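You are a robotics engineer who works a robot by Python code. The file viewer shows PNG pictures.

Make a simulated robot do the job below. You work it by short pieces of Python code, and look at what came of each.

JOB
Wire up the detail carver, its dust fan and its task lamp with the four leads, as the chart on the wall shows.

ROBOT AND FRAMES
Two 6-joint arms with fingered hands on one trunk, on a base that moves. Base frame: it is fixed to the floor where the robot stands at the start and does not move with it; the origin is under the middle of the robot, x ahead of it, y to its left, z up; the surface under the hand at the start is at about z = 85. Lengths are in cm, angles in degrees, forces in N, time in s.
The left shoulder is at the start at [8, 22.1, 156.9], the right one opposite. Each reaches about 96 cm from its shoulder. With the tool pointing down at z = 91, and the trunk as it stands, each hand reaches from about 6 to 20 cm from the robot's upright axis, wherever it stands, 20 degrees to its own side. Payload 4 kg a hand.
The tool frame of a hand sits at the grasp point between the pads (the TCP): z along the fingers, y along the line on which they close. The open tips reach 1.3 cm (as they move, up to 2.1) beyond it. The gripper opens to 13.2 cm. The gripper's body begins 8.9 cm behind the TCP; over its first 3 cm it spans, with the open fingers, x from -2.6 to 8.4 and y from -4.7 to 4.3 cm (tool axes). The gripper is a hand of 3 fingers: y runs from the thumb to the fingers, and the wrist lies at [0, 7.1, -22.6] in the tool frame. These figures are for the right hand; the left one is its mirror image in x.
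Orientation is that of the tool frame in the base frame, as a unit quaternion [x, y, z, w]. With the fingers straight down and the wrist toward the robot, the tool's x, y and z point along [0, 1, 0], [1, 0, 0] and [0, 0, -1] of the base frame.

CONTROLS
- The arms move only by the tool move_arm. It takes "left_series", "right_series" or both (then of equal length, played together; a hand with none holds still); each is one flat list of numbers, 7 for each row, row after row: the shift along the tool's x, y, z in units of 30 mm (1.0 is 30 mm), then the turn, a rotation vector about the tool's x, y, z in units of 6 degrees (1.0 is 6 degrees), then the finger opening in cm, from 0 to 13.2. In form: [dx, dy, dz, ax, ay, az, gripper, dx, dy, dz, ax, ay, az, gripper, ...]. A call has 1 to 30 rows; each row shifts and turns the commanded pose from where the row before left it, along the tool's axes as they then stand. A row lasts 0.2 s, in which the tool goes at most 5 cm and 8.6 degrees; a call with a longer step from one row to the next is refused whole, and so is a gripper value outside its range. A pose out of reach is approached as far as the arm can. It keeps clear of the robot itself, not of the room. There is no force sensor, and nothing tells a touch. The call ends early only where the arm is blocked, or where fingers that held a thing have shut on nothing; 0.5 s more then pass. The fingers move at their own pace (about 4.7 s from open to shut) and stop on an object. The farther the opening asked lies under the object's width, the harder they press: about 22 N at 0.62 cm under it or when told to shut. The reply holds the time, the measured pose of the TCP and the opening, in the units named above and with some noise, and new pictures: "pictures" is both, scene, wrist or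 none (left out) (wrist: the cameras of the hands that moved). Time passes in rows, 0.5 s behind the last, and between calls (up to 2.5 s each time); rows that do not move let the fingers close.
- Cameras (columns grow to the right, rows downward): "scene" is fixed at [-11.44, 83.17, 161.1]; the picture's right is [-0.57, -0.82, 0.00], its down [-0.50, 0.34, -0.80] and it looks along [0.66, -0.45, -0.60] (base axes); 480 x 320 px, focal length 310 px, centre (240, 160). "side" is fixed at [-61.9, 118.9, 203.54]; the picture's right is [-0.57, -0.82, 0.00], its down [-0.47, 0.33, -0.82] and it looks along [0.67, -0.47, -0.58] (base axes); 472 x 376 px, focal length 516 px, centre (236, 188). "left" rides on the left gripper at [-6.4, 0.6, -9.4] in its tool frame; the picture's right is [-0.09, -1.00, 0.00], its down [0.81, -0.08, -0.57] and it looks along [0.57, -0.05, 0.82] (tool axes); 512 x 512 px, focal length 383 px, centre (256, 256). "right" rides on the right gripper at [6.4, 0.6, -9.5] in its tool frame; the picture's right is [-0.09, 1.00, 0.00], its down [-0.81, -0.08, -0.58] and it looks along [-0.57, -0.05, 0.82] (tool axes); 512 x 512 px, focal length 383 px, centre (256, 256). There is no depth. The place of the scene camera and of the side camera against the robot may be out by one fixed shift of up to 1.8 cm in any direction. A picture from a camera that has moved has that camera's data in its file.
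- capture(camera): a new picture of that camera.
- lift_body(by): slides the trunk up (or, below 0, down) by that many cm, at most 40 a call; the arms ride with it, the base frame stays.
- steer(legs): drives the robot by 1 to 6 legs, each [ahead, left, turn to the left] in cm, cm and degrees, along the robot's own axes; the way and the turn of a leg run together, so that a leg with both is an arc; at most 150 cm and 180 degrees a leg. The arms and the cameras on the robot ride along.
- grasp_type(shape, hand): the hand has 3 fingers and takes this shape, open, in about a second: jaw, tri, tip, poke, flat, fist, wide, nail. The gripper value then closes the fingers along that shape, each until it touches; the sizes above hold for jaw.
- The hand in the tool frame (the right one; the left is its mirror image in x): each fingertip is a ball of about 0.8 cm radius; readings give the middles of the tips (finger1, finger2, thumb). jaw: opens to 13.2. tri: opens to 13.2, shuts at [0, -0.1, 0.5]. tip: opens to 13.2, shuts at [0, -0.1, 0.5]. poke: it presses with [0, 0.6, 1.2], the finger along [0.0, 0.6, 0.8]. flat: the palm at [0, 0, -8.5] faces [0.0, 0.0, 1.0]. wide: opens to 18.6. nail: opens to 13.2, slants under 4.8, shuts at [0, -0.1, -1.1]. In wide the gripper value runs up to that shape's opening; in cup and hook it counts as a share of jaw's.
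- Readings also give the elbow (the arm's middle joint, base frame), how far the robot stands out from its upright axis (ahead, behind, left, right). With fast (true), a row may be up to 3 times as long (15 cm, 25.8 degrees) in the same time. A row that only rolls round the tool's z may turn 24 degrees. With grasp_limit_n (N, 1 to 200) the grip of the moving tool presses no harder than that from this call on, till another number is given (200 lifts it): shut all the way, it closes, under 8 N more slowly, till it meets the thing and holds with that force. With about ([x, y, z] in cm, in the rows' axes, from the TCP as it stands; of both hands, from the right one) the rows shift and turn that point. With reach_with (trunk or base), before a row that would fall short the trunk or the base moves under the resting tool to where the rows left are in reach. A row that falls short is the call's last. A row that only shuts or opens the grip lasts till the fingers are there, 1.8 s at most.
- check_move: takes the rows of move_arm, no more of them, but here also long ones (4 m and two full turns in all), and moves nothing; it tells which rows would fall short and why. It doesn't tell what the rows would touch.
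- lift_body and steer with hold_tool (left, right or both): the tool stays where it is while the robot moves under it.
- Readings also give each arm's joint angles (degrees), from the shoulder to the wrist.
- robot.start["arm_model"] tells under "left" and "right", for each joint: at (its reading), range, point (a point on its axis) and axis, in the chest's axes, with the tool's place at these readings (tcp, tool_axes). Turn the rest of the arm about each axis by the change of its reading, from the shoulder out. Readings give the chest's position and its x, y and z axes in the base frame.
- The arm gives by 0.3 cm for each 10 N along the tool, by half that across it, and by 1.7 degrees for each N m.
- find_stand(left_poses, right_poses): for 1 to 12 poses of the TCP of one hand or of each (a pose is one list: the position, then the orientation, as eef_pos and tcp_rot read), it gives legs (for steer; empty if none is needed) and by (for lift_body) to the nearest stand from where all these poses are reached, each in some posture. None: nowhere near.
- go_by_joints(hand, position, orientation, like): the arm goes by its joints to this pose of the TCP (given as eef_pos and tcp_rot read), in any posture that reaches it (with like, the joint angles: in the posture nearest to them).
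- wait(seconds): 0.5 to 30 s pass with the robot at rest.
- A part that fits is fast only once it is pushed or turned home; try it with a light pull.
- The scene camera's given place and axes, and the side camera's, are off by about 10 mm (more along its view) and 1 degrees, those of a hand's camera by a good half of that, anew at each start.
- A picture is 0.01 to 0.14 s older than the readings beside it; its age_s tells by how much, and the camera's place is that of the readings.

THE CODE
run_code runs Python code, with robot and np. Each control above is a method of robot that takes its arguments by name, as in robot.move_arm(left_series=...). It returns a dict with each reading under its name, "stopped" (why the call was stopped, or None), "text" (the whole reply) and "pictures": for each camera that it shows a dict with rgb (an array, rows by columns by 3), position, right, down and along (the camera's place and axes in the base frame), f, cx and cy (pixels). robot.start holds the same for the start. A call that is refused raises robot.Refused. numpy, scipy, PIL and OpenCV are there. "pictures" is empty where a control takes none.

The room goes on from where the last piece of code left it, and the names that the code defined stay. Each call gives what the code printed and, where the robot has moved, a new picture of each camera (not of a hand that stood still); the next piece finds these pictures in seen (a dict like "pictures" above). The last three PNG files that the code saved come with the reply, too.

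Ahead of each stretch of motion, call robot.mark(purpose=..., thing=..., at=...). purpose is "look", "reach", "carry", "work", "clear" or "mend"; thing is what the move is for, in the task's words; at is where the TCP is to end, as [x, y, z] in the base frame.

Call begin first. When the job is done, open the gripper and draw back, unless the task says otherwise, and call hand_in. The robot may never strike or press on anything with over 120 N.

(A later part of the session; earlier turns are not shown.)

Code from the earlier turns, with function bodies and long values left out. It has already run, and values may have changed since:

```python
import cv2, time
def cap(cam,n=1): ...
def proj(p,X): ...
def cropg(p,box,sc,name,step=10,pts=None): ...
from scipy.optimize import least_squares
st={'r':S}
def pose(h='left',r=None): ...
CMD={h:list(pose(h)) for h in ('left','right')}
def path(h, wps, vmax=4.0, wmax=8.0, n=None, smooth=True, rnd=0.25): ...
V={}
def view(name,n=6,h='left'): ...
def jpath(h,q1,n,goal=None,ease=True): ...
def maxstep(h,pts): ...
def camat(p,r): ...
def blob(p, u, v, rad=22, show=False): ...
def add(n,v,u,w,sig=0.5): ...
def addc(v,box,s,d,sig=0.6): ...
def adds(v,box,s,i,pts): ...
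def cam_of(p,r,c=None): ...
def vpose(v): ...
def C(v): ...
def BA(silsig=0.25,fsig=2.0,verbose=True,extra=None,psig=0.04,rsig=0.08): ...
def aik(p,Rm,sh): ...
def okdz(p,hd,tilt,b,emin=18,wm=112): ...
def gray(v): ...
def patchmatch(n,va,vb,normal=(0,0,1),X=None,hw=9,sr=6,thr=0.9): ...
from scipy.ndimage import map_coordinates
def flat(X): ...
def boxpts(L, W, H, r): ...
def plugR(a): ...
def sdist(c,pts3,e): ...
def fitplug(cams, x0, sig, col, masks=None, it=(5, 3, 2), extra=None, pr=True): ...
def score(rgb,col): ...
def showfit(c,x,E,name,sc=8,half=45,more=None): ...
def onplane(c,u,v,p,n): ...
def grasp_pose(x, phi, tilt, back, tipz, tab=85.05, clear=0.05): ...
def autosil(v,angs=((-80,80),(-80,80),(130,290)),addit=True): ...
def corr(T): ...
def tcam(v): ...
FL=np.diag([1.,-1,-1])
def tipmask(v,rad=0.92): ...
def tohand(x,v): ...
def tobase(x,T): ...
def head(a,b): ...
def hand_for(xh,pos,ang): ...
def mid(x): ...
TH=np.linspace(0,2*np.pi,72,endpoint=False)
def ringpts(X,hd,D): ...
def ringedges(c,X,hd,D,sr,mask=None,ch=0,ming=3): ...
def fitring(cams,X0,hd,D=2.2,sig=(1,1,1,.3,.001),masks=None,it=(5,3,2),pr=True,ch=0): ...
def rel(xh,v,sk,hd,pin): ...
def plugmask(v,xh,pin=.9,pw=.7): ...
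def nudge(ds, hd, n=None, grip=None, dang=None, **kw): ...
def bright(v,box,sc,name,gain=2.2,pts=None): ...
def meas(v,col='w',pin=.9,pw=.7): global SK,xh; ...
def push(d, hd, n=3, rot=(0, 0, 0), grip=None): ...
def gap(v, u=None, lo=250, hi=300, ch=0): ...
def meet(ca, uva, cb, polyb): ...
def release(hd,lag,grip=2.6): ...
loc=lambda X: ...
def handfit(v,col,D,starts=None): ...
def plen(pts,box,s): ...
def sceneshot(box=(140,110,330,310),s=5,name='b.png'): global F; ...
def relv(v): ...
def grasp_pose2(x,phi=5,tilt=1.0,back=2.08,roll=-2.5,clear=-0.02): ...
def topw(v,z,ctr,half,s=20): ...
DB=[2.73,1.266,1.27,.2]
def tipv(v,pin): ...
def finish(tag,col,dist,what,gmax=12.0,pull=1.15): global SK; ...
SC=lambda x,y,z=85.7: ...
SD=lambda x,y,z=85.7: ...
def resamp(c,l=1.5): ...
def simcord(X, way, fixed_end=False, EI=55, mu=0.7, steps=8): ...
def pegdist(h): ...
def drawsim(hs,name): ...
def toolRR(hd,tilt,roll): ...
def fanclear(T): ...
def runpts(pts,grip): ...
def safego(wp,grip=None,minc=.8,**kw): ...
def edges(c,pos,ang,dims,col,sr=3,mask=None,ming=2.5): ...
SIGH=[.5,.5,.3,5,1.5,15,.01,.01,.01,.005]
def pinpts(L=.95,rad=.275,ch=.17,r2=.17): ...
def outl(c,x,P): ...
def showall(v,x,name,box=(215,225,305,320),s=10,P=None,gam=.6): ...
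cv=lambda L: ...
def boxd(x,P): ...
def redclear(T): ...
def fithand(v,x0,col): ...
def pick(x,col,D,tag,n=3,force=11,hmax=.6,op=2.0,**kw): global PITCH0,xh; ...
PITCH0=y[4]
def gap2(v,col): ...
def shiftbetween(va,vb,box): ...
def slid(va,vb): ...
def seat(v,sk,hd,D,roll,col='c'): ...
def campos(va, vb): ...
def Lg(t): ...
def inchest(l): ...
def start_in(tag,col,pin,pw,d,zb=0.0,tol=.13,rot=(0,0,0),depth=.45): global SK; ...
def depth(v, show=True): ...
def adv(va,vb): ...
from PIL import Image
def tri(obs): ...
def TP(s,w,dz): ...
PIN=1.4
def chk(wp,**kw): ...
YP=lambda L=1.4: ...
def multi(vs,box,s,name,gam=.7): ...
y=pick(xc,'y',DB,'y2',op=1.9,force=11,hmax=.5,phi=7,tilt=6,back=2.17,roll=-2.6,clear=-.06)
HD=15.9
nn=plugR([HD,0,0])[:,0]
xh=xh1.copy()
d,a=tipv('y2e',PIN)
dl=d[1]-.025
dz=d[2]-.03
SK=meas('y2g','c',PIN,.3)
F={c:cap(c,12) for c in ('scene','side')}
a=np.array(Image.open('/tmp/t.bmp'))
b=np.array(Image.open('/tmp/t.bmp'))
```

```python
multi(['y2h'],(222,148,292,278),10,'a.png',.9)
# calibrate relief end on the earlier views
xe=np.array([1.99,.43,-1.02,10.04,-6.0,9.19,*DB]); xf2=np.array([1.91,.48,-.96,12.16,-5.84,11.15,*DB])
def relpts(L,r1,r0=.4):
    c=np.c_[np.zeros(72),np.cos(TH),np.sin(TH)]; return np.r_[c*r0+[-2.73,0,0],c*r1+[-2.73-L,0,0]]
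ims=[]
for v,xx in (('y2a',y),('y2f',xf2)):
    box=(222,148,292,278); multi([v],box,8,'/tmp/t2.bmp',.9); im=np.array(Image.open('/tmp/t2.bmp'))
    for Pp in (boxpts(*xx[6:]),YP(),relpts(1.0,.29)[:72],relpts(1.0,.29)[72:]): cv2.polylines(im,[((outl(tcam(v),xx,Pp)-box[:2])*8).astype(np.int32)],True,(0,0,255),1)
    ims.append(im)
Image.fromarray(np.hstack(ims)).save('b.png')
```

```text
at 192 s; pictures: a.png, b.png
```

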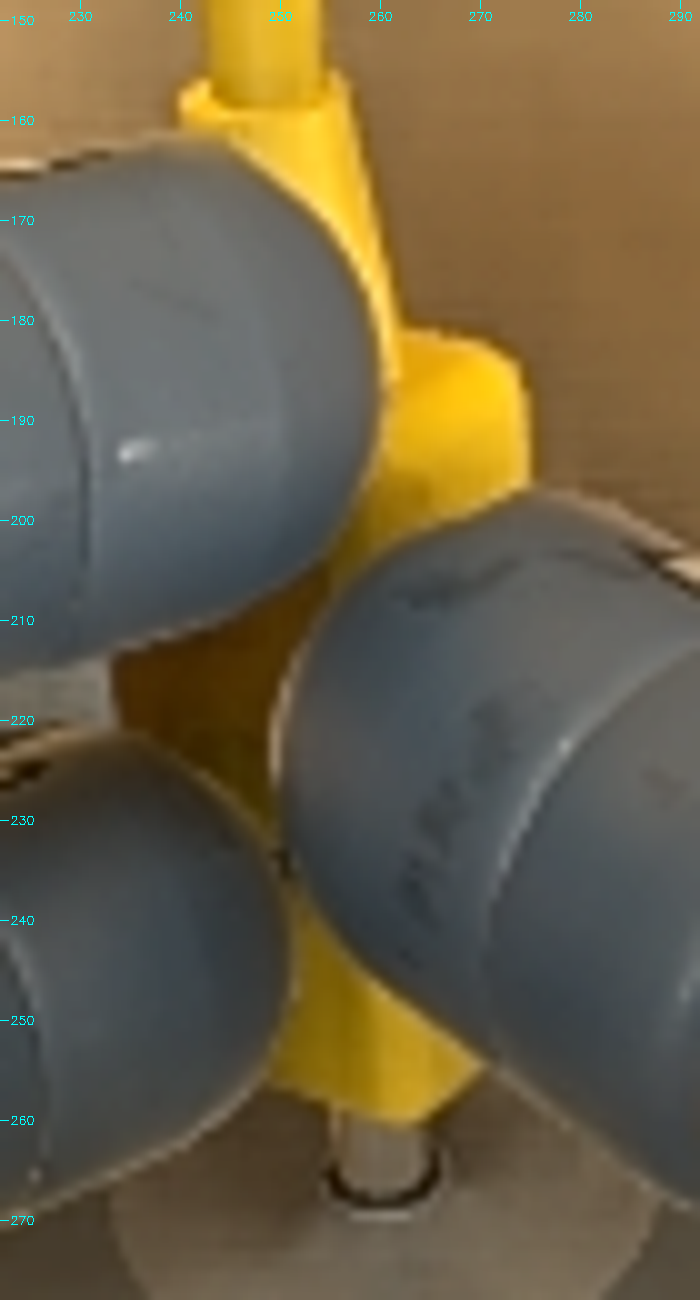

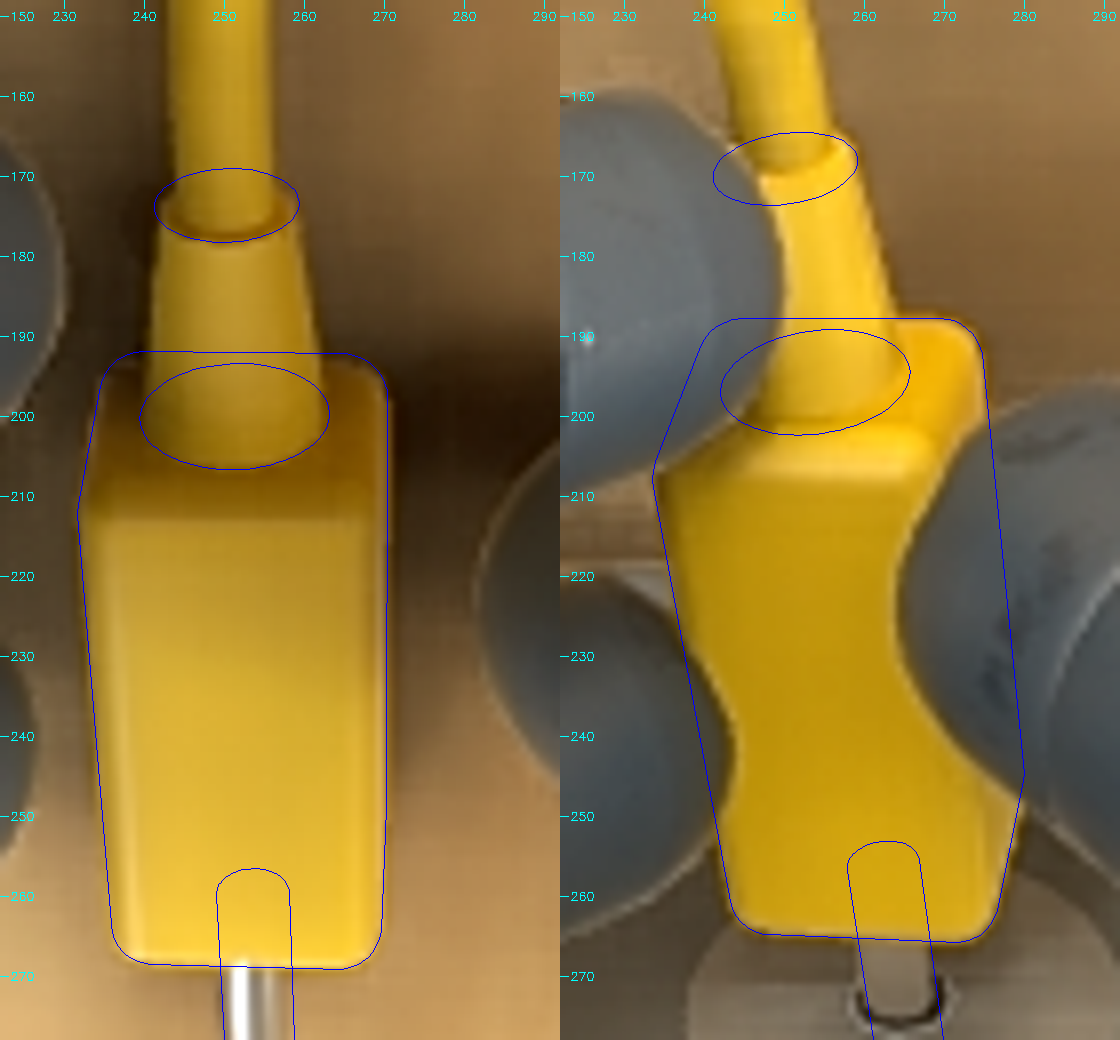

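```python
c=tcam('y2h')
# ring pose in hand from the face texture: match y2e (well-measured) to y2h by a plane homography
def planepose(va,vb,SKa,hd,box):
    ca=C(va); cb=C(vb); n=plugR([hd,0,0])[:,0]
    ga=cv2.cvtColor(V[va]['rgb'],cv2.COLOR_RGB2GRAY).astype(np.float32); gb=cv2.cvtColor(V[vb]['rgb'],cv2.COLOR_RGB2GRAY).astype(np.float32)
    def hp(g,s): 
        l=np.log(g+5); return cv2.GaussianBlur(l,(0,0),s)-cv2.GaussianBlur(l,(0,0),s*3+2)
    uu,vv=np.meshgrid(np.arange(box[0],box[2],1.5),np.arange(box[1],box[3],1.5)); uu=uu.ravel(); vv=vv.ravel()
    d=np.array(ca['along'])+np.outer((uu-ca['cx'])/ca['f'],ca['right'])+np.outer((vv-ca['cy'])/ca['f'],ca['down']); o=np.array(ca['position'])
    X=o+d*((((SKa+n*.05)-o)@n)/(d@n))[:,None]; t=np.zeros(3)
    for s in (3,1.5,.8):
        A=map_coordinates(hp(ga,s),[vv-.5,uu-.5],order=1); B=hp(gb,s)
        def f(t):
            q=proj(cb,X+t); return map_coordinates(B,[q[:,1]-.5,q[:,0]-.5],order=1,output=float)-A
        t=least_squares(f,t,diff_step=None,x_scale=1,jac=lambda t:np.stack([(f(t+e*.01)-f(t-e*.01))/.02 for e in np.eye(3)],1),loss='soft_l1',f_scale=.05).x
    return SKa+t
SKe=np.array([52.796,65.847,89.227])
print(planepose('y2e','y2f',SKe,HD,(200,300,350,370)))
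SKh=planepose('y2e','y2h',SKe,HD,(200,300,350,370)); print(SKh,proj(C('y2h'),SKh))
sh=tohand(np.r_[SKh,HD,0,0,DB],'y2h'); print('socket in hand',sh[:6])
pts=np.array([(263,181.0),(268,181.7),(272,183.6),(274.3,187),(274.9,192),(275,196),(233,214),(233.6,220),(250,256.5),(255,258.7),(259,260),(262,260.5),(265,259.3),(269,255.5)])
def f(p):
    Rm=plugR(p[3:6]); e=sdist(c,boxpts(*DB)@Rm.T+p[:3],pts); q=proj(c,p[:3]-Rm[:,0]*3.73)-[248.3,158.3]; o=Rm.T@(sh[:3]-p[:3])
    return np.r_[e/.4,q/.6,o[1:]/.04]
for ro in (35,45,55):
    s=least_squares(f,[1.7,.4,-1.2,10,0,ro]); p=s.x; print(p,s.cost,np.sqrt(np.diag(np.linalg.inv(s.jac.T@s.jac))),plugR(p[3:6]).T@(sh[:3]-p[:3]))
xr_=np.r_[p,DB]; print(tobase(xr_,vpose('y2h')))
print((V['y2h']['tips']@FL-p[:3])@plugR([p[3],p[4],0]))
box=(222,148,292,278); multi(['y2h'],box,9,'a.png',.9); im=np.array(Image.open('a.png'))
for Pp in (boxpts(*DB),YP(),relpts(1.0,.29)[72:]): cv2.polylines(im,[((outl(c,xr_,Pp)-box[:2])*9).astype(np.int32)],True,(0,0,255),1)
Image.fromarray(im).save('a.png')
```

```text
[52.85 65.73 89.15]
[52.79 65.67 89.22] [260.45 265.87]
socket in hand [ 2.64  0.48 -1.31  9.73 -6.58  6.8 ]
[ 1.94  0.37 -1.33 11.52  2.72 34.36] 4.425562006368191 [0.04 0.02 0.03 0.47 1.75 2.25] [ 0.71 -0.03  0.  ]
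[ 1.94  0.37 -1.33 11.52  2.72 34.36] 4.425562005617992 [0.04 0.02 0.03 0.47 1.75 2.25] [ 0.71 -0.03  0.  ]
[ 1.94  0.37 -1.33 11.52  2.72 34.36] 4.425562005659132 [0.04 0.02 0.03 0.47 1.75 2.25] [ 0.71 -0.03  0.  ]
[52.12 65.47 89.12 18.81  9.02 27.27  2.73  1.27  1.27  0.2 ]
[[-3.3  -0.5   1.12]
 [-1.02 -1.08  0.75]
 [-1.85  0.76  1.23]]
at 192 s; pictures: a.png
```

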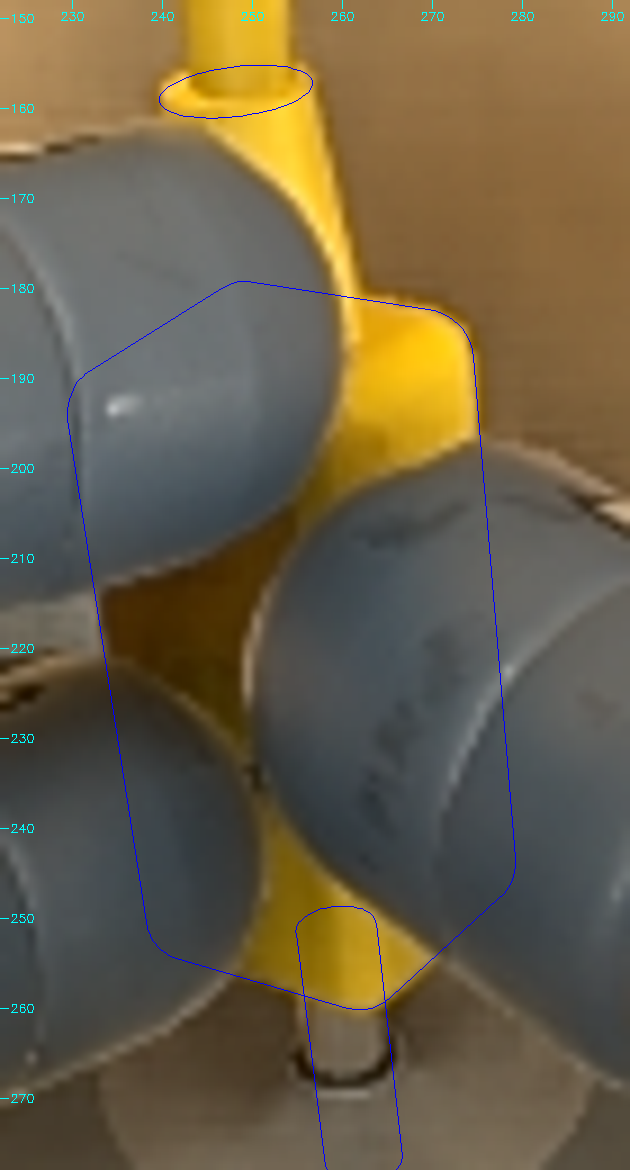

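```python
robot.mark(purpose='mend',thing='grip the half-inserted yellow plug anew after it rolled in the fingers',at=(pose()[0]+[0,0,-.6]).tolist())
r=nudge([(-.5,0,.03),(-.95,0,.05),(-.95,0,.05)],HD,grip=[0,0,2.0])
view('y2i',10); SK=planepose('y2e','y2i',SKe,HD,(200,300,350,370)); print(SK,'lag',plugR([HD,0,0]).T@(pose()[0]-CMD['left'][0]))
multi(['y2h','y2i'],(205,120,305,300),7,'a.png',1.0); print(V['y2i']['tips'])
```

```text
t 193.3 stop None pos [50.05 65.15 89.95] err [-0.14  0.09 -0.31] rot err [-0.11  0.05  0.02] grip 2.06 q [48.9, 6.3, 0.0, 80.8, -23.0, -59.2, -122.9] chest [12.16, 6.01, 155.51]
[52.77 65.83 89.15] lag [-0.11  0.12 -0.31]
[[-1.21  1.91  0.49]
 [ 1.27  1.77  0.47]
 [ 0.   -2.07  0.48]]
at 193 s; pictures: scene, left, side, a.png
```

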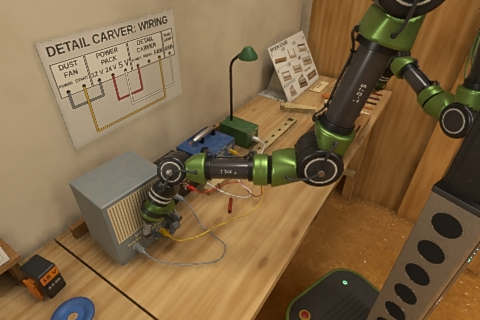

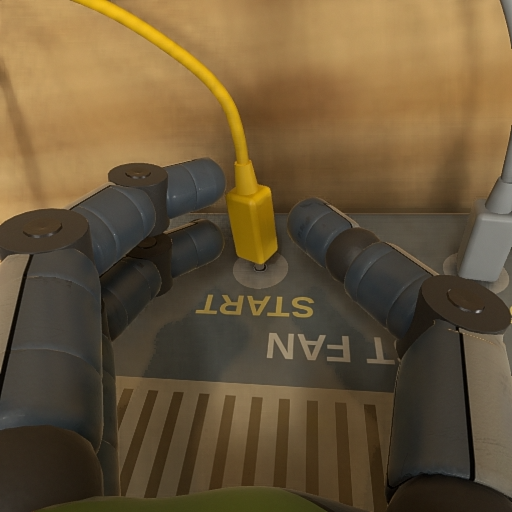

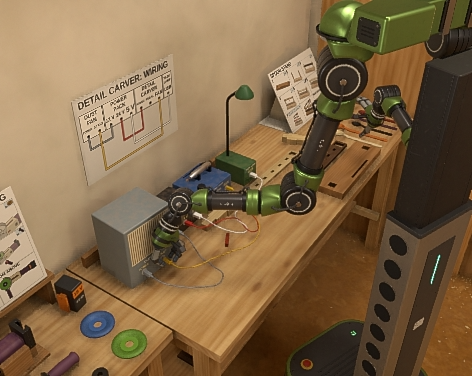

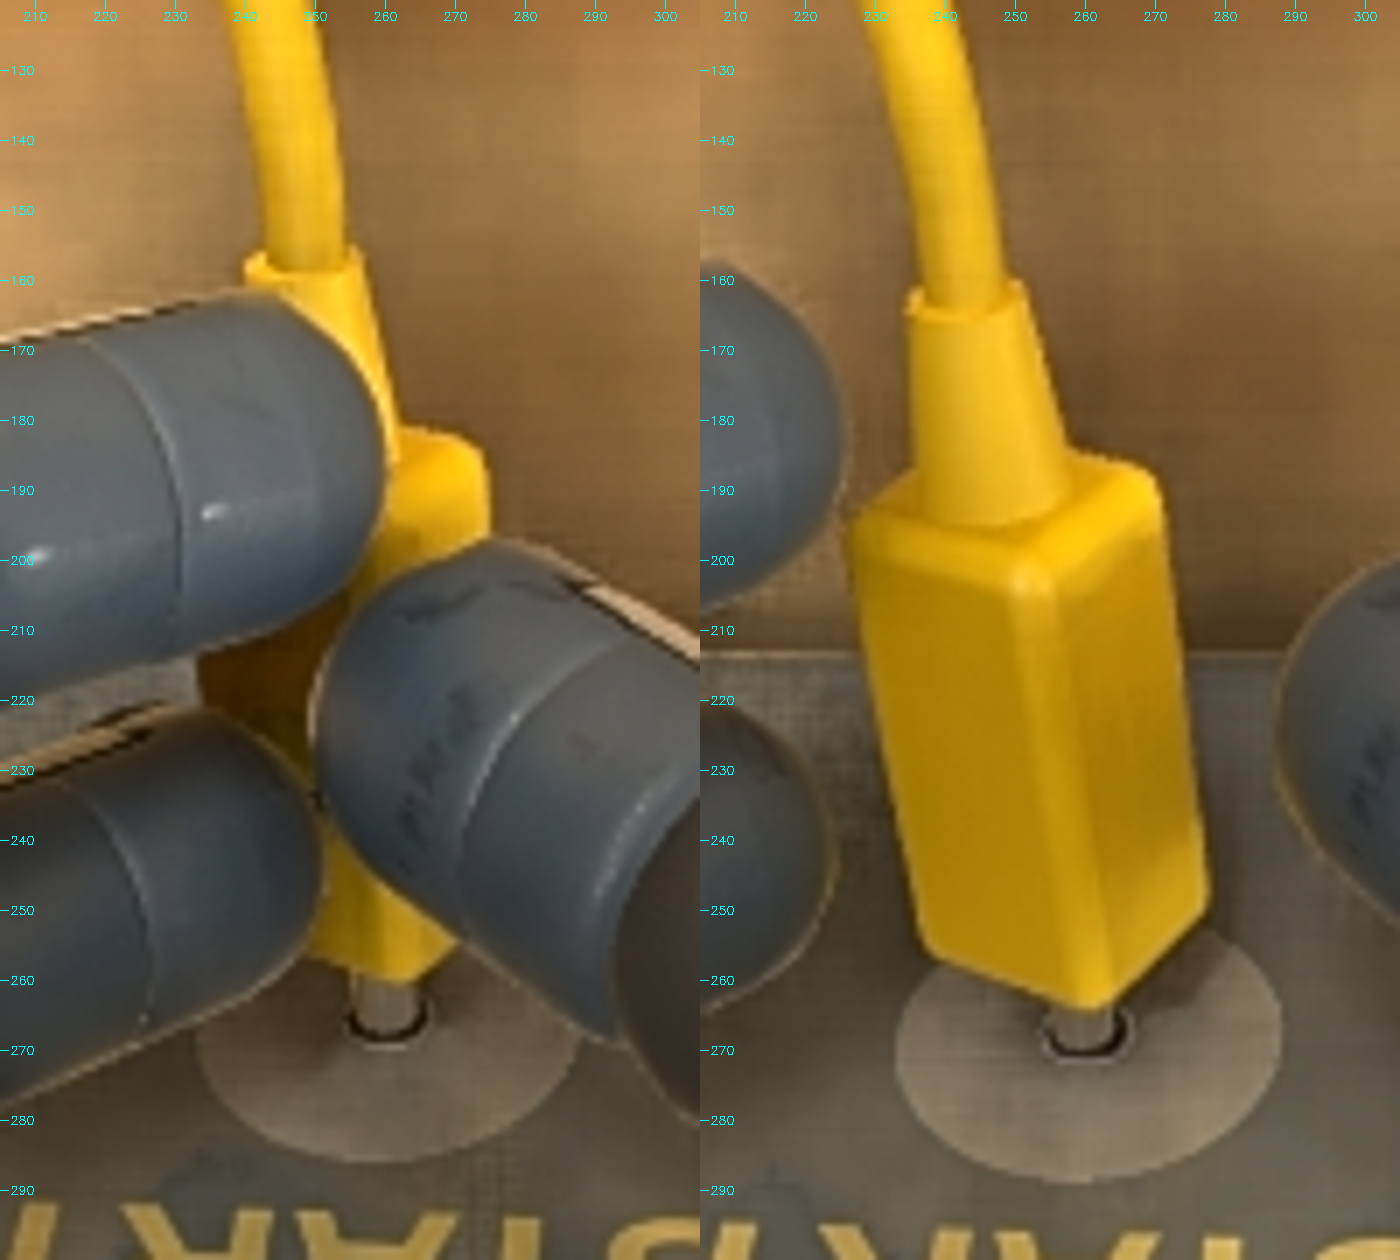

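```python
sh=tohand(np.r_[SK,HD,0,0,DB],'y2i'); print('socket in hand',sh[:6])
c=tcam('y2i')
def ex(p):
    Rm=plugR(p[3:6]); return np.r_[(Rm.T@(sh[:3]-p[:3]))[1:]/.06,(proj(c,p[:3]-Rm[:,0]*3.73)-[243,163])/.7]
xi,E=fitplug([c],[2.05,.35,-1.25,14,-2,38,*DB],[.3,.3,.3,5,6,10,.005,.005,.005,.005],'c',masks=[tipmask('y2i')],it=(4,3,2),extra=ex)
box=(215,148,292,292); multi(['y2i'],box,8,'a.png',.9); im=np.array(Image.open('a.png'))
for Pp in (boxpts(*DB),YP(),relpts(1.0,.29)[72:],relpts(1.0,.29,.37)[:72]): cv2.polylines(im,[((outl(c,xi,Pp)-box[:2])*8).astype(np.int32)],True,(0,0,255),1)
Image.fromarray(im).save('a.png')
rel(xi,'y2i',SK,HD,PIN)
T=vpose('y2i'); Q=plugR([HD,0,0]); print('tips in socket axes',(V['y2i']['tips']@T[1].T+T[0]-SK)@Q)
for v,s_ in (('y1h',[73.604,26.171,89.284]),('y1g',[73.557,26.283,89.351])):
    T=vpose(v); print(v,(V[v]['tips']@T[1].T+T[0]-s_)@plugR([21.2,0,0]))
```

```text
socket in hand [ 2.63  0.48 -1.15 10.12 -7.25  6.86]
[ 2.01  0.31 -1.22 13.24  2.06 40.6   2.73  1.26  1.27  0.2 ] +- [0.03 0.01 0.04 0.2  0.88 1.44 0.   0.   0.   0.  ] med 0.12 [145]
tip in socket axes (in,left,up) [0.75 0.03 0.08] face [-0.63 -0.07 -0.14] angles [ 4.25  8.86 33.26]
tips in socket axes [[-4.26 -1.65  0.33]
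 [-1.81 -1.9   0.69]
 [-2.38  2.06  0.13]]
y1h [[-3.26 -0.91  0.09]
 [-0.89 -1.4   0.21]
 [-1.76  1.07  0.31]]
y1g [[-3.8  -0.91  0.08]
 [-1.53 -1.43  0.2 ]
 [-2.3   1.06  0.29]]
at 193 s; pictures: a.png
```

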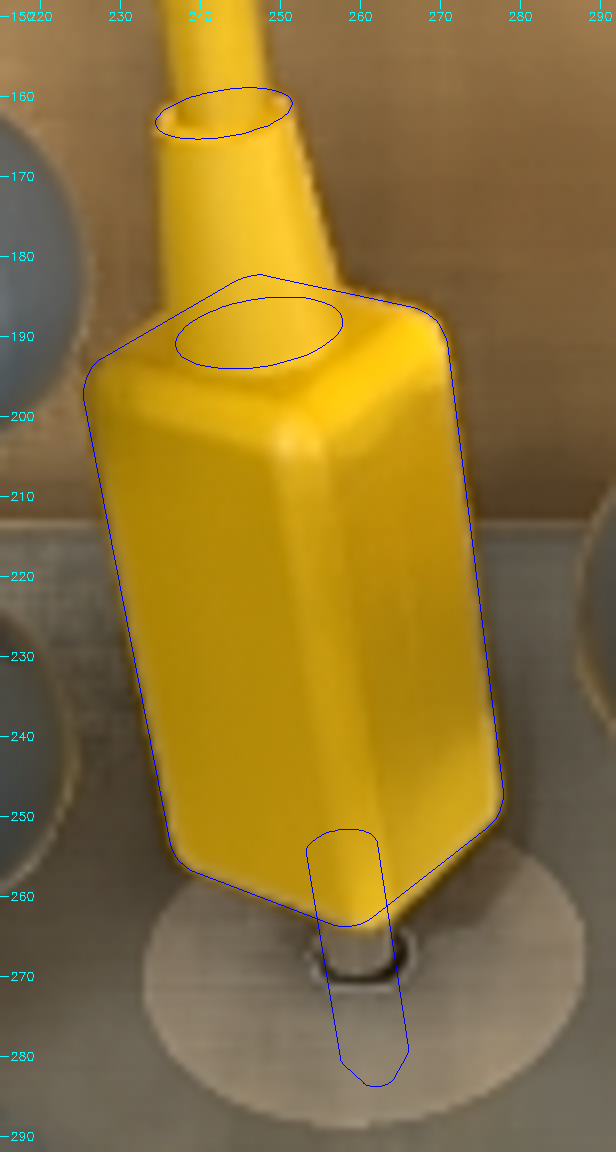

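```python
TC=np.array([[-1.18,1.16,.55],[1.15,1.2,.55],[0,-1.1,.27]])
def tp(z,ro): return (TC@FL-[1.98,.36,z])@plugR([10,-6,ro])
s=least_squares(lambda p:[tp(*p)[2,2]-.02,.68*tp(*p)[1,2]+.32*tp(*p)[0,2]+.02],[-.6,6]); print(s.x,tp(*s.x))
xt=np.r_[1.98,.36,s.x[0],10,-6,s.x[1],DB]
xb=tobase(xi,vpose('y2i')); G=hand_for(xt,xb[:3],xb[3:6]); Gf=hand_for(xt,SK,(HD,0,xb[5])); print(G[0],fanclear(G),fanclear(Gf))
print(chk([corr(G),corr(hand_for(xt,SK-nn*.6,(HD,.5,xb[5]))),corr(hand_for(xt,SK+nn*1.4,(HD,.5,xb[5])))]))
for T in path('left',[corr(G)]):
    print(((V['y2i']['tips']@T[1].T+T[0]+pose()[0]-CMD['left'][0]-xb[:3])@plugR(xb[3:6])).round(2).tolist(),fanclear(T))
```

```text
[-0.59  5.85] [[-3.36 -0.97 -0.21]
 [-1.09 -1.39  0.07]
 [-1.85  1.08  0.02]]
[50.29 64.7  89.02] (np.float64(0.74), 0) (np.float64(0.15), 7)
(8, 'every row is in reach')
[[-3.62, -0.67, 1.41], [-1.17, -1.03, 1.65], [-1.53, 2.18, -0.78]] (np.float64(1.04), 0)
[[-3.61, -0.95, 1.09], [-1.16, -1.29, 1.34], [-1.54, 2.19, -0.7]] (np.float64(0.96), 0)
[[-3.59, -1.2, 0.75], [-1.14, -1.51, 1.02], [-1.57, 2.17, -0.6]] (np.float64(0.87), 0)
[[-3.57, -1.42, 0.41], [-1.12, -1.71, 0.69], [-1.6, 2.13, -0.47]] (np.float64(0.77), 0)
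[[-3.54, -1.62, 0.07], [-1.09, -1.89, 0.37], [-1.63, 2.06, -0.34]] (np.float64(0.68), 0)
[[-3.53, -1.7, -0.1], [-1.08, -1.96, 0.21], [-1.66, 2.01, -0.26]] (np.float64(0.63), 0)
at 193 s; pictures: scene, side
```

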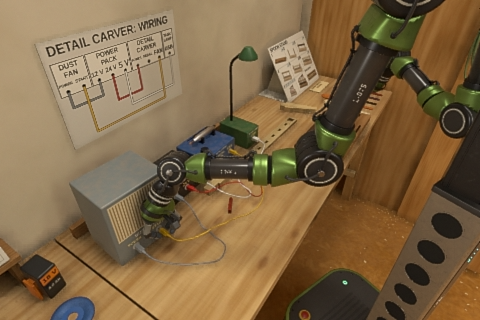

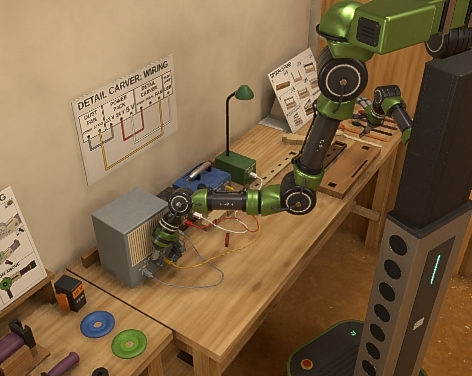

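```python
def tp(z,ro): return (TC@FL-[1.98,.36,z])@plugR([10,-7.5,ro])
s=least_squares(lambda p:[tp(*p)[2,2]-.04,.68*tp(*p)[1,2]+.32*tp(*p)[0,2]+.02],[-.6,6]); print(s.x,tp(*s.x))
xt=np.r_[1.98,.36,s.x[0],10,-7.5,s.x[1],DB]
G=hand_for(xt,xb[:3],xb[3:6])
r=safego([corr(G)],grip=2.0,minc=.5)
view('y2j',10); SK=planepose('y2i','y2j',SK,HD,(200,288,340,365)); print(SK)
sh=tohand(np.r_[SK,HD,0,0,DB],'y2j'); c=tcam('y2j')
def ex(p):
    Rm=plugR(p[3:6]); return (Rm.T@(sh[:3]-p[:3]))[1:]/.06
xj0=tohand(xb,'y2j'); print(xj0)
xj,E=fitplug([c],xj0,[.3,.3,.3,5,1,3,.005,.005,.005,.005],'y',masks=[tipmask('y2j')],it=(7,4),extra=ex,pr=False)
xj,E=fitplug([c],np.r_[xj[:4],xj0[4:]],[.3,.3,.3,5,1,3,.005,.005,.005,.005],'c',masks=[tipmask('y2j')],it=(3,2),extra=ex)
print((TC@FL-xj[:3])@plugR(xj[3:6])); rel(xj,'y2j',SK,HD,PIN)
box=(205,148,302,302); multi(['y2j'],box,7,'a.png',.9); im=np.array(Image.open('a.png'))
for Pp in (boxpts(*DB),YP(),relpts(1.0,.29)[72:],relpts(1.0,.29,.37)[:72]): cv2.polylines(im,[((outl(c,xj,Pp)-box[:2])*7).astype(np.int32)],True,(0,0,255),1)
Image.fromarray(im).save('a.png')
```

```text
[-0.65  5.34] [[-3.36 -0.98 -0.25]
 [-1.09 -1.39  0.09]
 [-1.86  1.08  0.04]]
6 every row is in reach fan (np.float64(0.64), 0)
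t 195.0 stop None pos [50.49 64.53 89.38] err [ 0.08 -0.07  0.05] rot err [-0.19 -0.05 -0.23] grip 2.0 q [31.6, -0.9, 0.0, 75.2, -76.9, -58.9, -71.5] chest [12.18, 5.97, 155.52]
[52.88 65.8  89.34]
[ 1.72  0.36 -1.02 10.18 -7.67  5.51  2.73  1.26  1.27  0.2 ]
[ 1.81  0.43 -0.79  8.07 -7.92  4.18  2.73  1.27  1.27  0.2 ] +- [0.03 0.01 0.04 0.17 0.88 0.53 0.   0.   0.   0.  ] med 0.2 [145]
[[-3.19 -1.17 -0.11]
 [-0.91 -1.51  0.23]
 [-1.76  0.93  0.22]]
tip in socket axes (in,left,up) [ 0.71 -0.01  0.1 ] face [-0.68 -0.07 -0.08] angles [ 2.5   7.66 32.47]
at 195 s; pictures: scene, left, side, a.png
```

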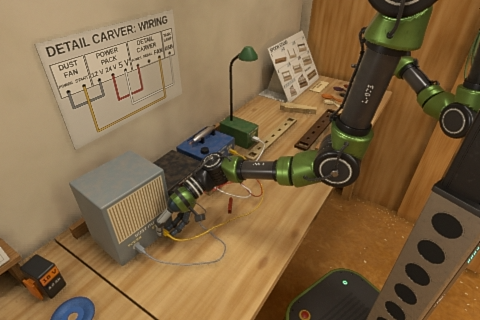

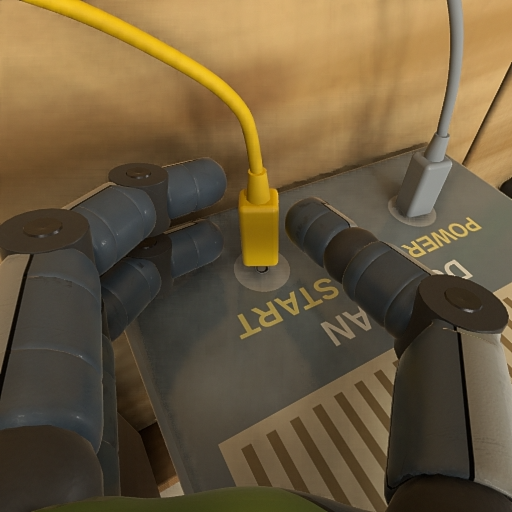

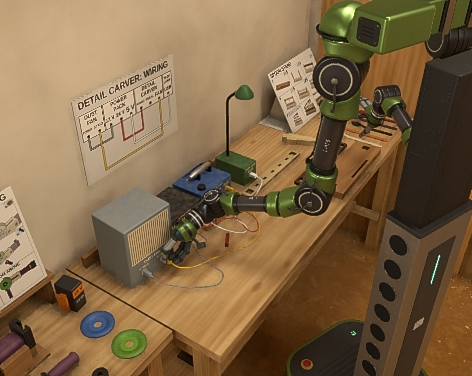

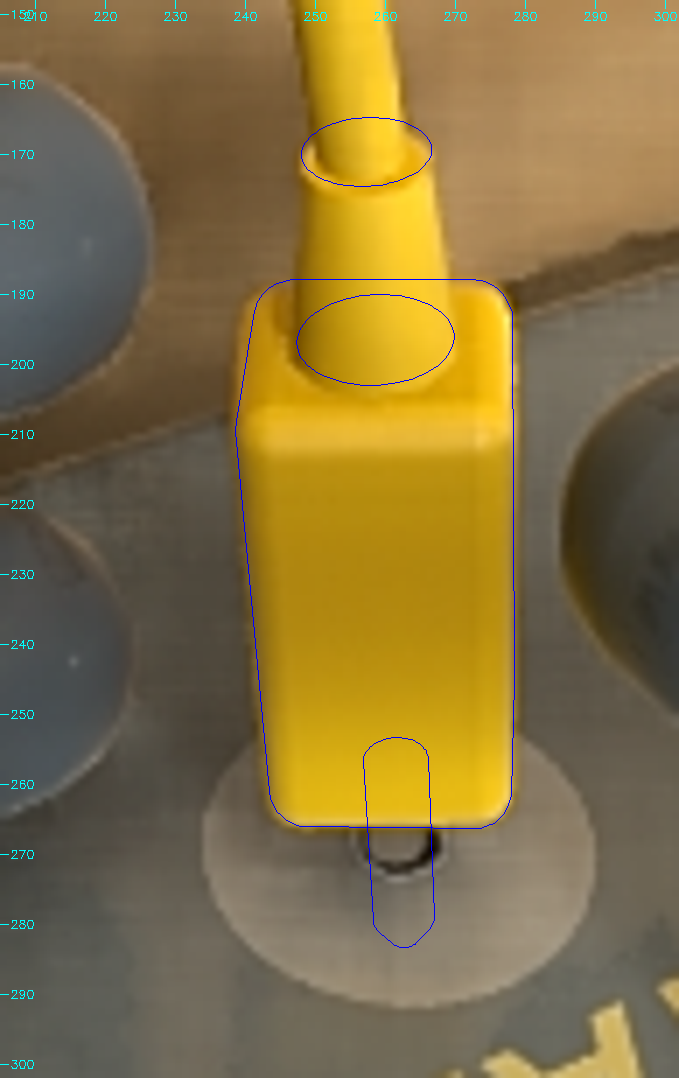

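```python
def fitfull(v,x0,vend,vbase,shh=None):
    c=tcam(v)
    def ex(p):
        Rm=plugR(p[3:6]); q=proj(c,relpts(1.0,.28,.385)@Rm.T+p[:3])
        return np.r_[(q[72:,1].max()-vend)/.3,(q[:72,1].max()-vbase)/.3,[] if shh is None else (Rm.T@(shh[:3]-p[:3]))[1:]/.08]
    return fitplug([c],x0,[.3,.3,.3,5,4,8,.005,.005,.005,.005],'c',masks=[tipmask(v)],it=(3,2,2),extra=ex)
xa_,_=fitfull('y2a',y,178.3,206.6); print('reference on bench, true pitch about',PITCH0)
xj,E=fitfull('y2j',np.r_[xj[:4],-9,1,DB],175.6,204.3,sh)
print((TC@FL-xj[:3])@plugR(xj[3:6])); rel(xj,'y2j',SK,HD,PIN)
multi(['y2j'],box,7,'a.png',.9); im=np.array(Image.open('a.png'))
for Pp in (boxpts(*DB),YP(),relpts(1.0,.28)[72:],relpts(1.0,.29,.385)[:72]): cv2.polylines(im,[((outl(c,xj,Pp)-box[:2])*7).astype(np.int32)],True,(0,0,255),1)
Image.fromarray(im).save('a.png')
```

```text
[ 2.07  0.15 -0.92  6.78 -6.93  3.02  2.73  1.27  1.27  0.2 ] +- [0.05 0.01 0.06 0.2  0.58 0.54 0.   0.   0.   0.  ] med 0.11 [142]
reference on bench, true pitch about -6.336862603955191
[  1.72   0.4   -0.71   7.47 -10.26   0.63   2.73   1.27   1.27   0.2 ] +- [0.03 0.01 0.04 0.18 0.42 0.54 0.   0.   0.   0.  ] med 0.19 [145]
[[-3.06 -1.17 -0.38]
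 [-0.79 -1.51  0.03]
 [-1.66  0.92  0.13]]
tip in socket axes (in,left,up) [ 0.6  -0.06  0.08] face [-0.79 -0.13 -0.05] angles [ 3.1   5.32 28.94]
at 195 s; pictures: a.png
```

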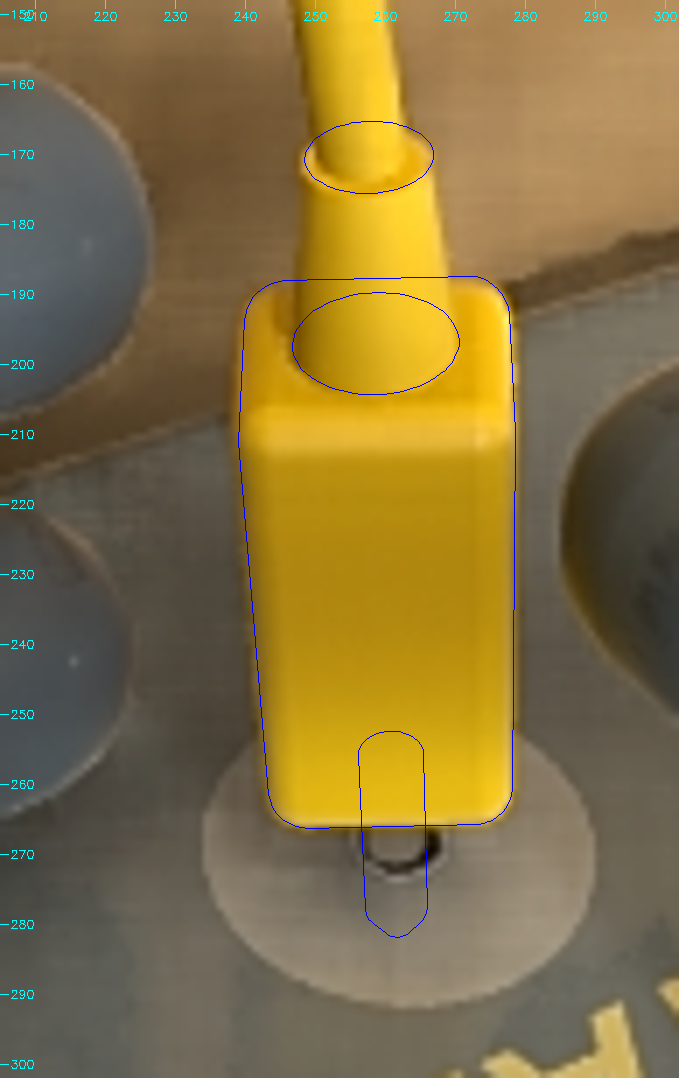

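```python
xbj=tobase(xj,vpose('y2j')); dv=plugR([HD,0,0]).T@plugR(xbj[3:6])@[-.18,.08,-.05]
r=nudge([dv,dv],HD,grip=[2.0,0],grasp_limit_n=11); view('y2k',10); print(V['y2k']['tips'])
xh=fithand('y2k',np.r_[1.95,.35,-.72,9,-9.5,3,DB],'y')
SK=planepose('y2j','y2k',SK,HD,(235,285,345,350)); print(SK); rel(xh,'y2k',SK,HD,PIN)
xr,_=fitring([C('y2k')],SK,HD,masks=[plugmask('y2k',xh,PIN,.3)]); rel(xh,'y2k',xr[:3],HD,PIN)
multi(['y2j','y2k'],(215,148,302,302),7,'a.png',.9)
```

```text
t 196.3 stop None pos [50.22 64.62 89.21] err [ 0.01 -0.01 -0.1 ] rot err [-0.43  0.01 -0.11] grip 0.9 q [32.0, -1.0, 0.0, 75.4, -76.8, -58.5, -71.8] chest [12.16, 6.0, 155.52]
[[-1.26  1.24  0.46]
 [ 1.22  1.28  0.54]
 [ 0.01 -1.09  0.29]]
in hand [ 2.06  0.24 -0.72  9.59 -9.85  4.9   2.73  1.27  1.27  0.2 ] score 46.9 tips [[-3.51, -0.94, -0.27], [-1.09, -1.36, 0.11], [-1.92, 1.18, -0.0]]
[52.83 65.74 89.2 ]
tip in socket axes (in,left,up) [0.74 0.02 0.06] face [-0.65 -0.1  -0.1 ] angles [ 4.9   6.52 32.47]
ring [52.837, 65.698, 89.19, 15.9, 2.2] +- [0.03 0.02 0.02 0.26 0.  ] med 0.1 [51]
tip in socket axes (in,left,up) [0.75 0.06 0.07] face [-0.64 -0.06 -0.09] angles [ 4.9   6.52 32.47]
at 196 s; pictures: scene, left, side, c.png, a.png
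```

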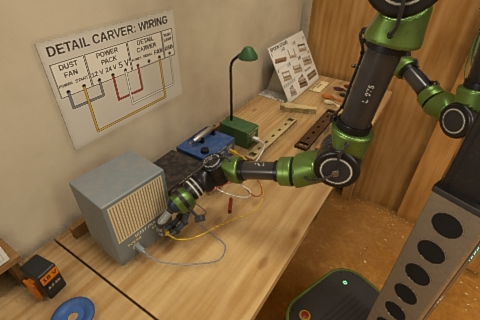

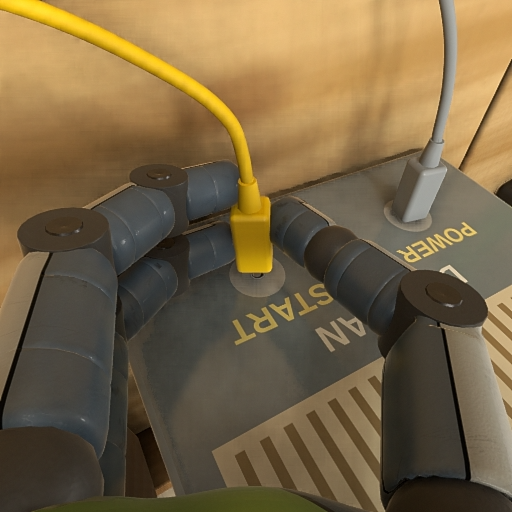

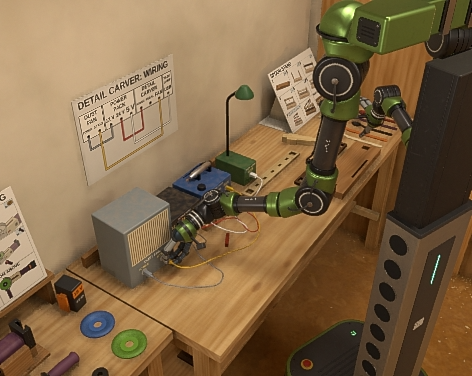

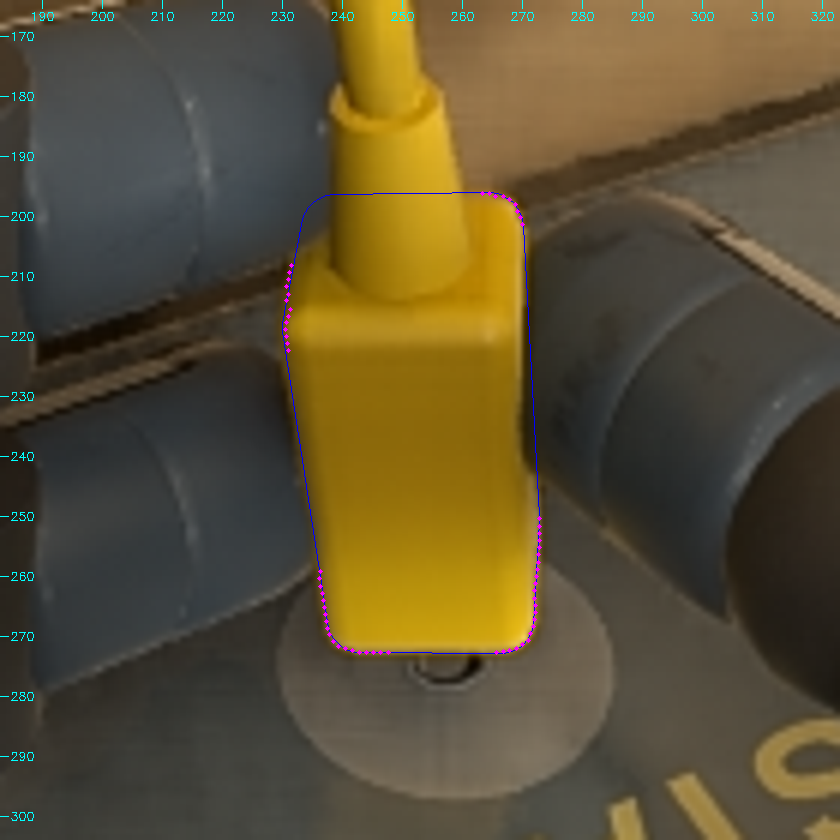

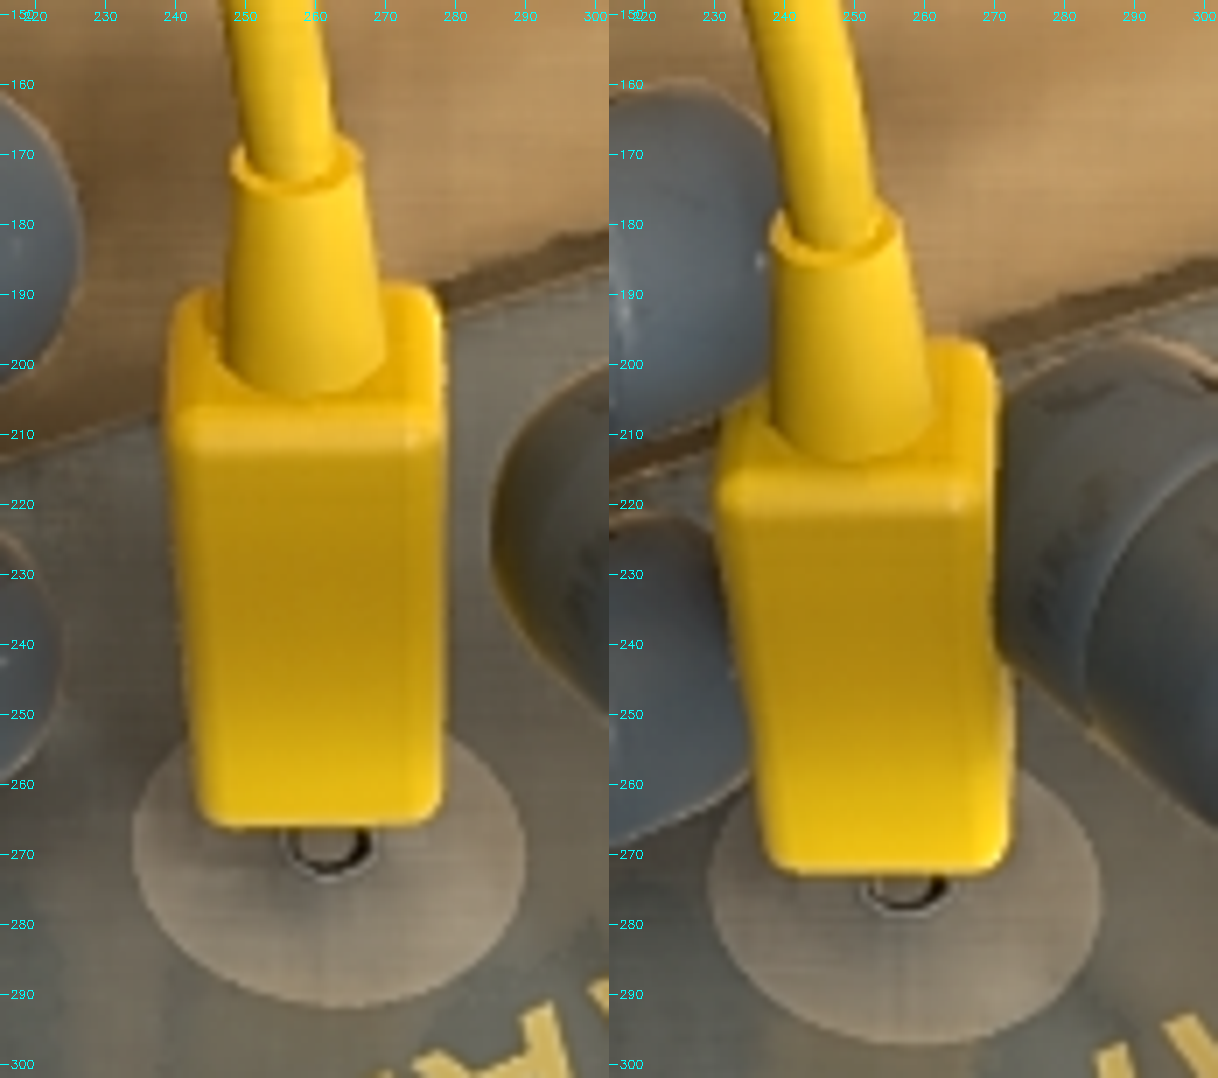

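```python
xk,_=fitfull('y2k',xh,186.0,213.8); PITCH0=xk[4]+.3; xh=xk.copy(); rel(xh,'y2k',SK,HD,PIN)
d,a=tipv('y2k',PIN)
robot.mark(purpose='work',thing='push the yellow plug into the dust fan START socket',at=hand_for(xh,SK,(HD,0,a[2]))[0].tolist())
r=push((.2,.08,.07),HD,n=3,rot=(0,a[1]+.3-.6,-a[0]+.3))
def meas2(v,prev):
    global xh,SK
    view(v,10); xh,E=fitplug([tcam(v)],[*xh[:4],PITCH0,xh[5],*xh[6:]],SIGH,'c',masks=[tipmask(v)])
    SK=planepose('y2j',v,SKj,HD,(235,285,345,350)); print(SK); rel(xh,v,SK,HD,PIN)
    print('tips',((V[v]['tips']@FL-xh[:3])@plugR(xh[3:6])).round(2).tolist(),'lag',plugR([HD,0,0]).T@(pose()[0]-CMD['left'][0]),'fan',fanclear(pose()))
    multi([prev,v],(215,148,302,302),7,'a.png',.9)
SKj=np.array([52.88,65.78,89.34]); meas2('y2l','y2k')
```

```text
[  2.02   0.24  -0.68   9.39 -11.1    4.38   2.73   1.27   1.27   0.2 ] +- [0.05 0.01 0.06 0.26 0.53 0.86 0.   0.   0.   0.  ] med 0.18 [62]
tip in socket axes (in,left,up) [0.69 0.01 0.05] face [-0.69 -0.12 -0.08] angles [ 5.31  5.33 31.95]
t 197.5 stop None pos [50.25 64.89 89.48] err [-0.08 -0.05 -0.08] rot err [-0.28  0.16  0.01] grip 0.89 q [32.9, -1.0, 0.0, 76.5, -75.2, -54.9, -80.4] chest [12.04, 6.19, 155.48]
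lag in socket axes [-0.09 -0.03 -0.08]
[  1.97   0.28  -0.64  11.56 -10.86   5.65   2.73   1.27   1.27   0.2 ] +- [0.06 0.01 0.07 0.23 1.19 0.83 0.01 0.01 0.01 0.  ] med 0.11 [64]
[52.89 65.77 89.26]
tip in socket axes (in,left,up) [0.7  0.01 0.03] face [-0.7  -0.04 -0.  ] angles [ 2.13  1.44 33.21]
tips [[-3.41, -0.96, -0.35], [-1.05, -1.38, 0.03], [-1.79, 1.26, -0.11]] lag [-0.09 -0.03 -0.08] fan (np.float64(1.0), 0)
at 197 s; pictures: scene, left, side, a.png
```

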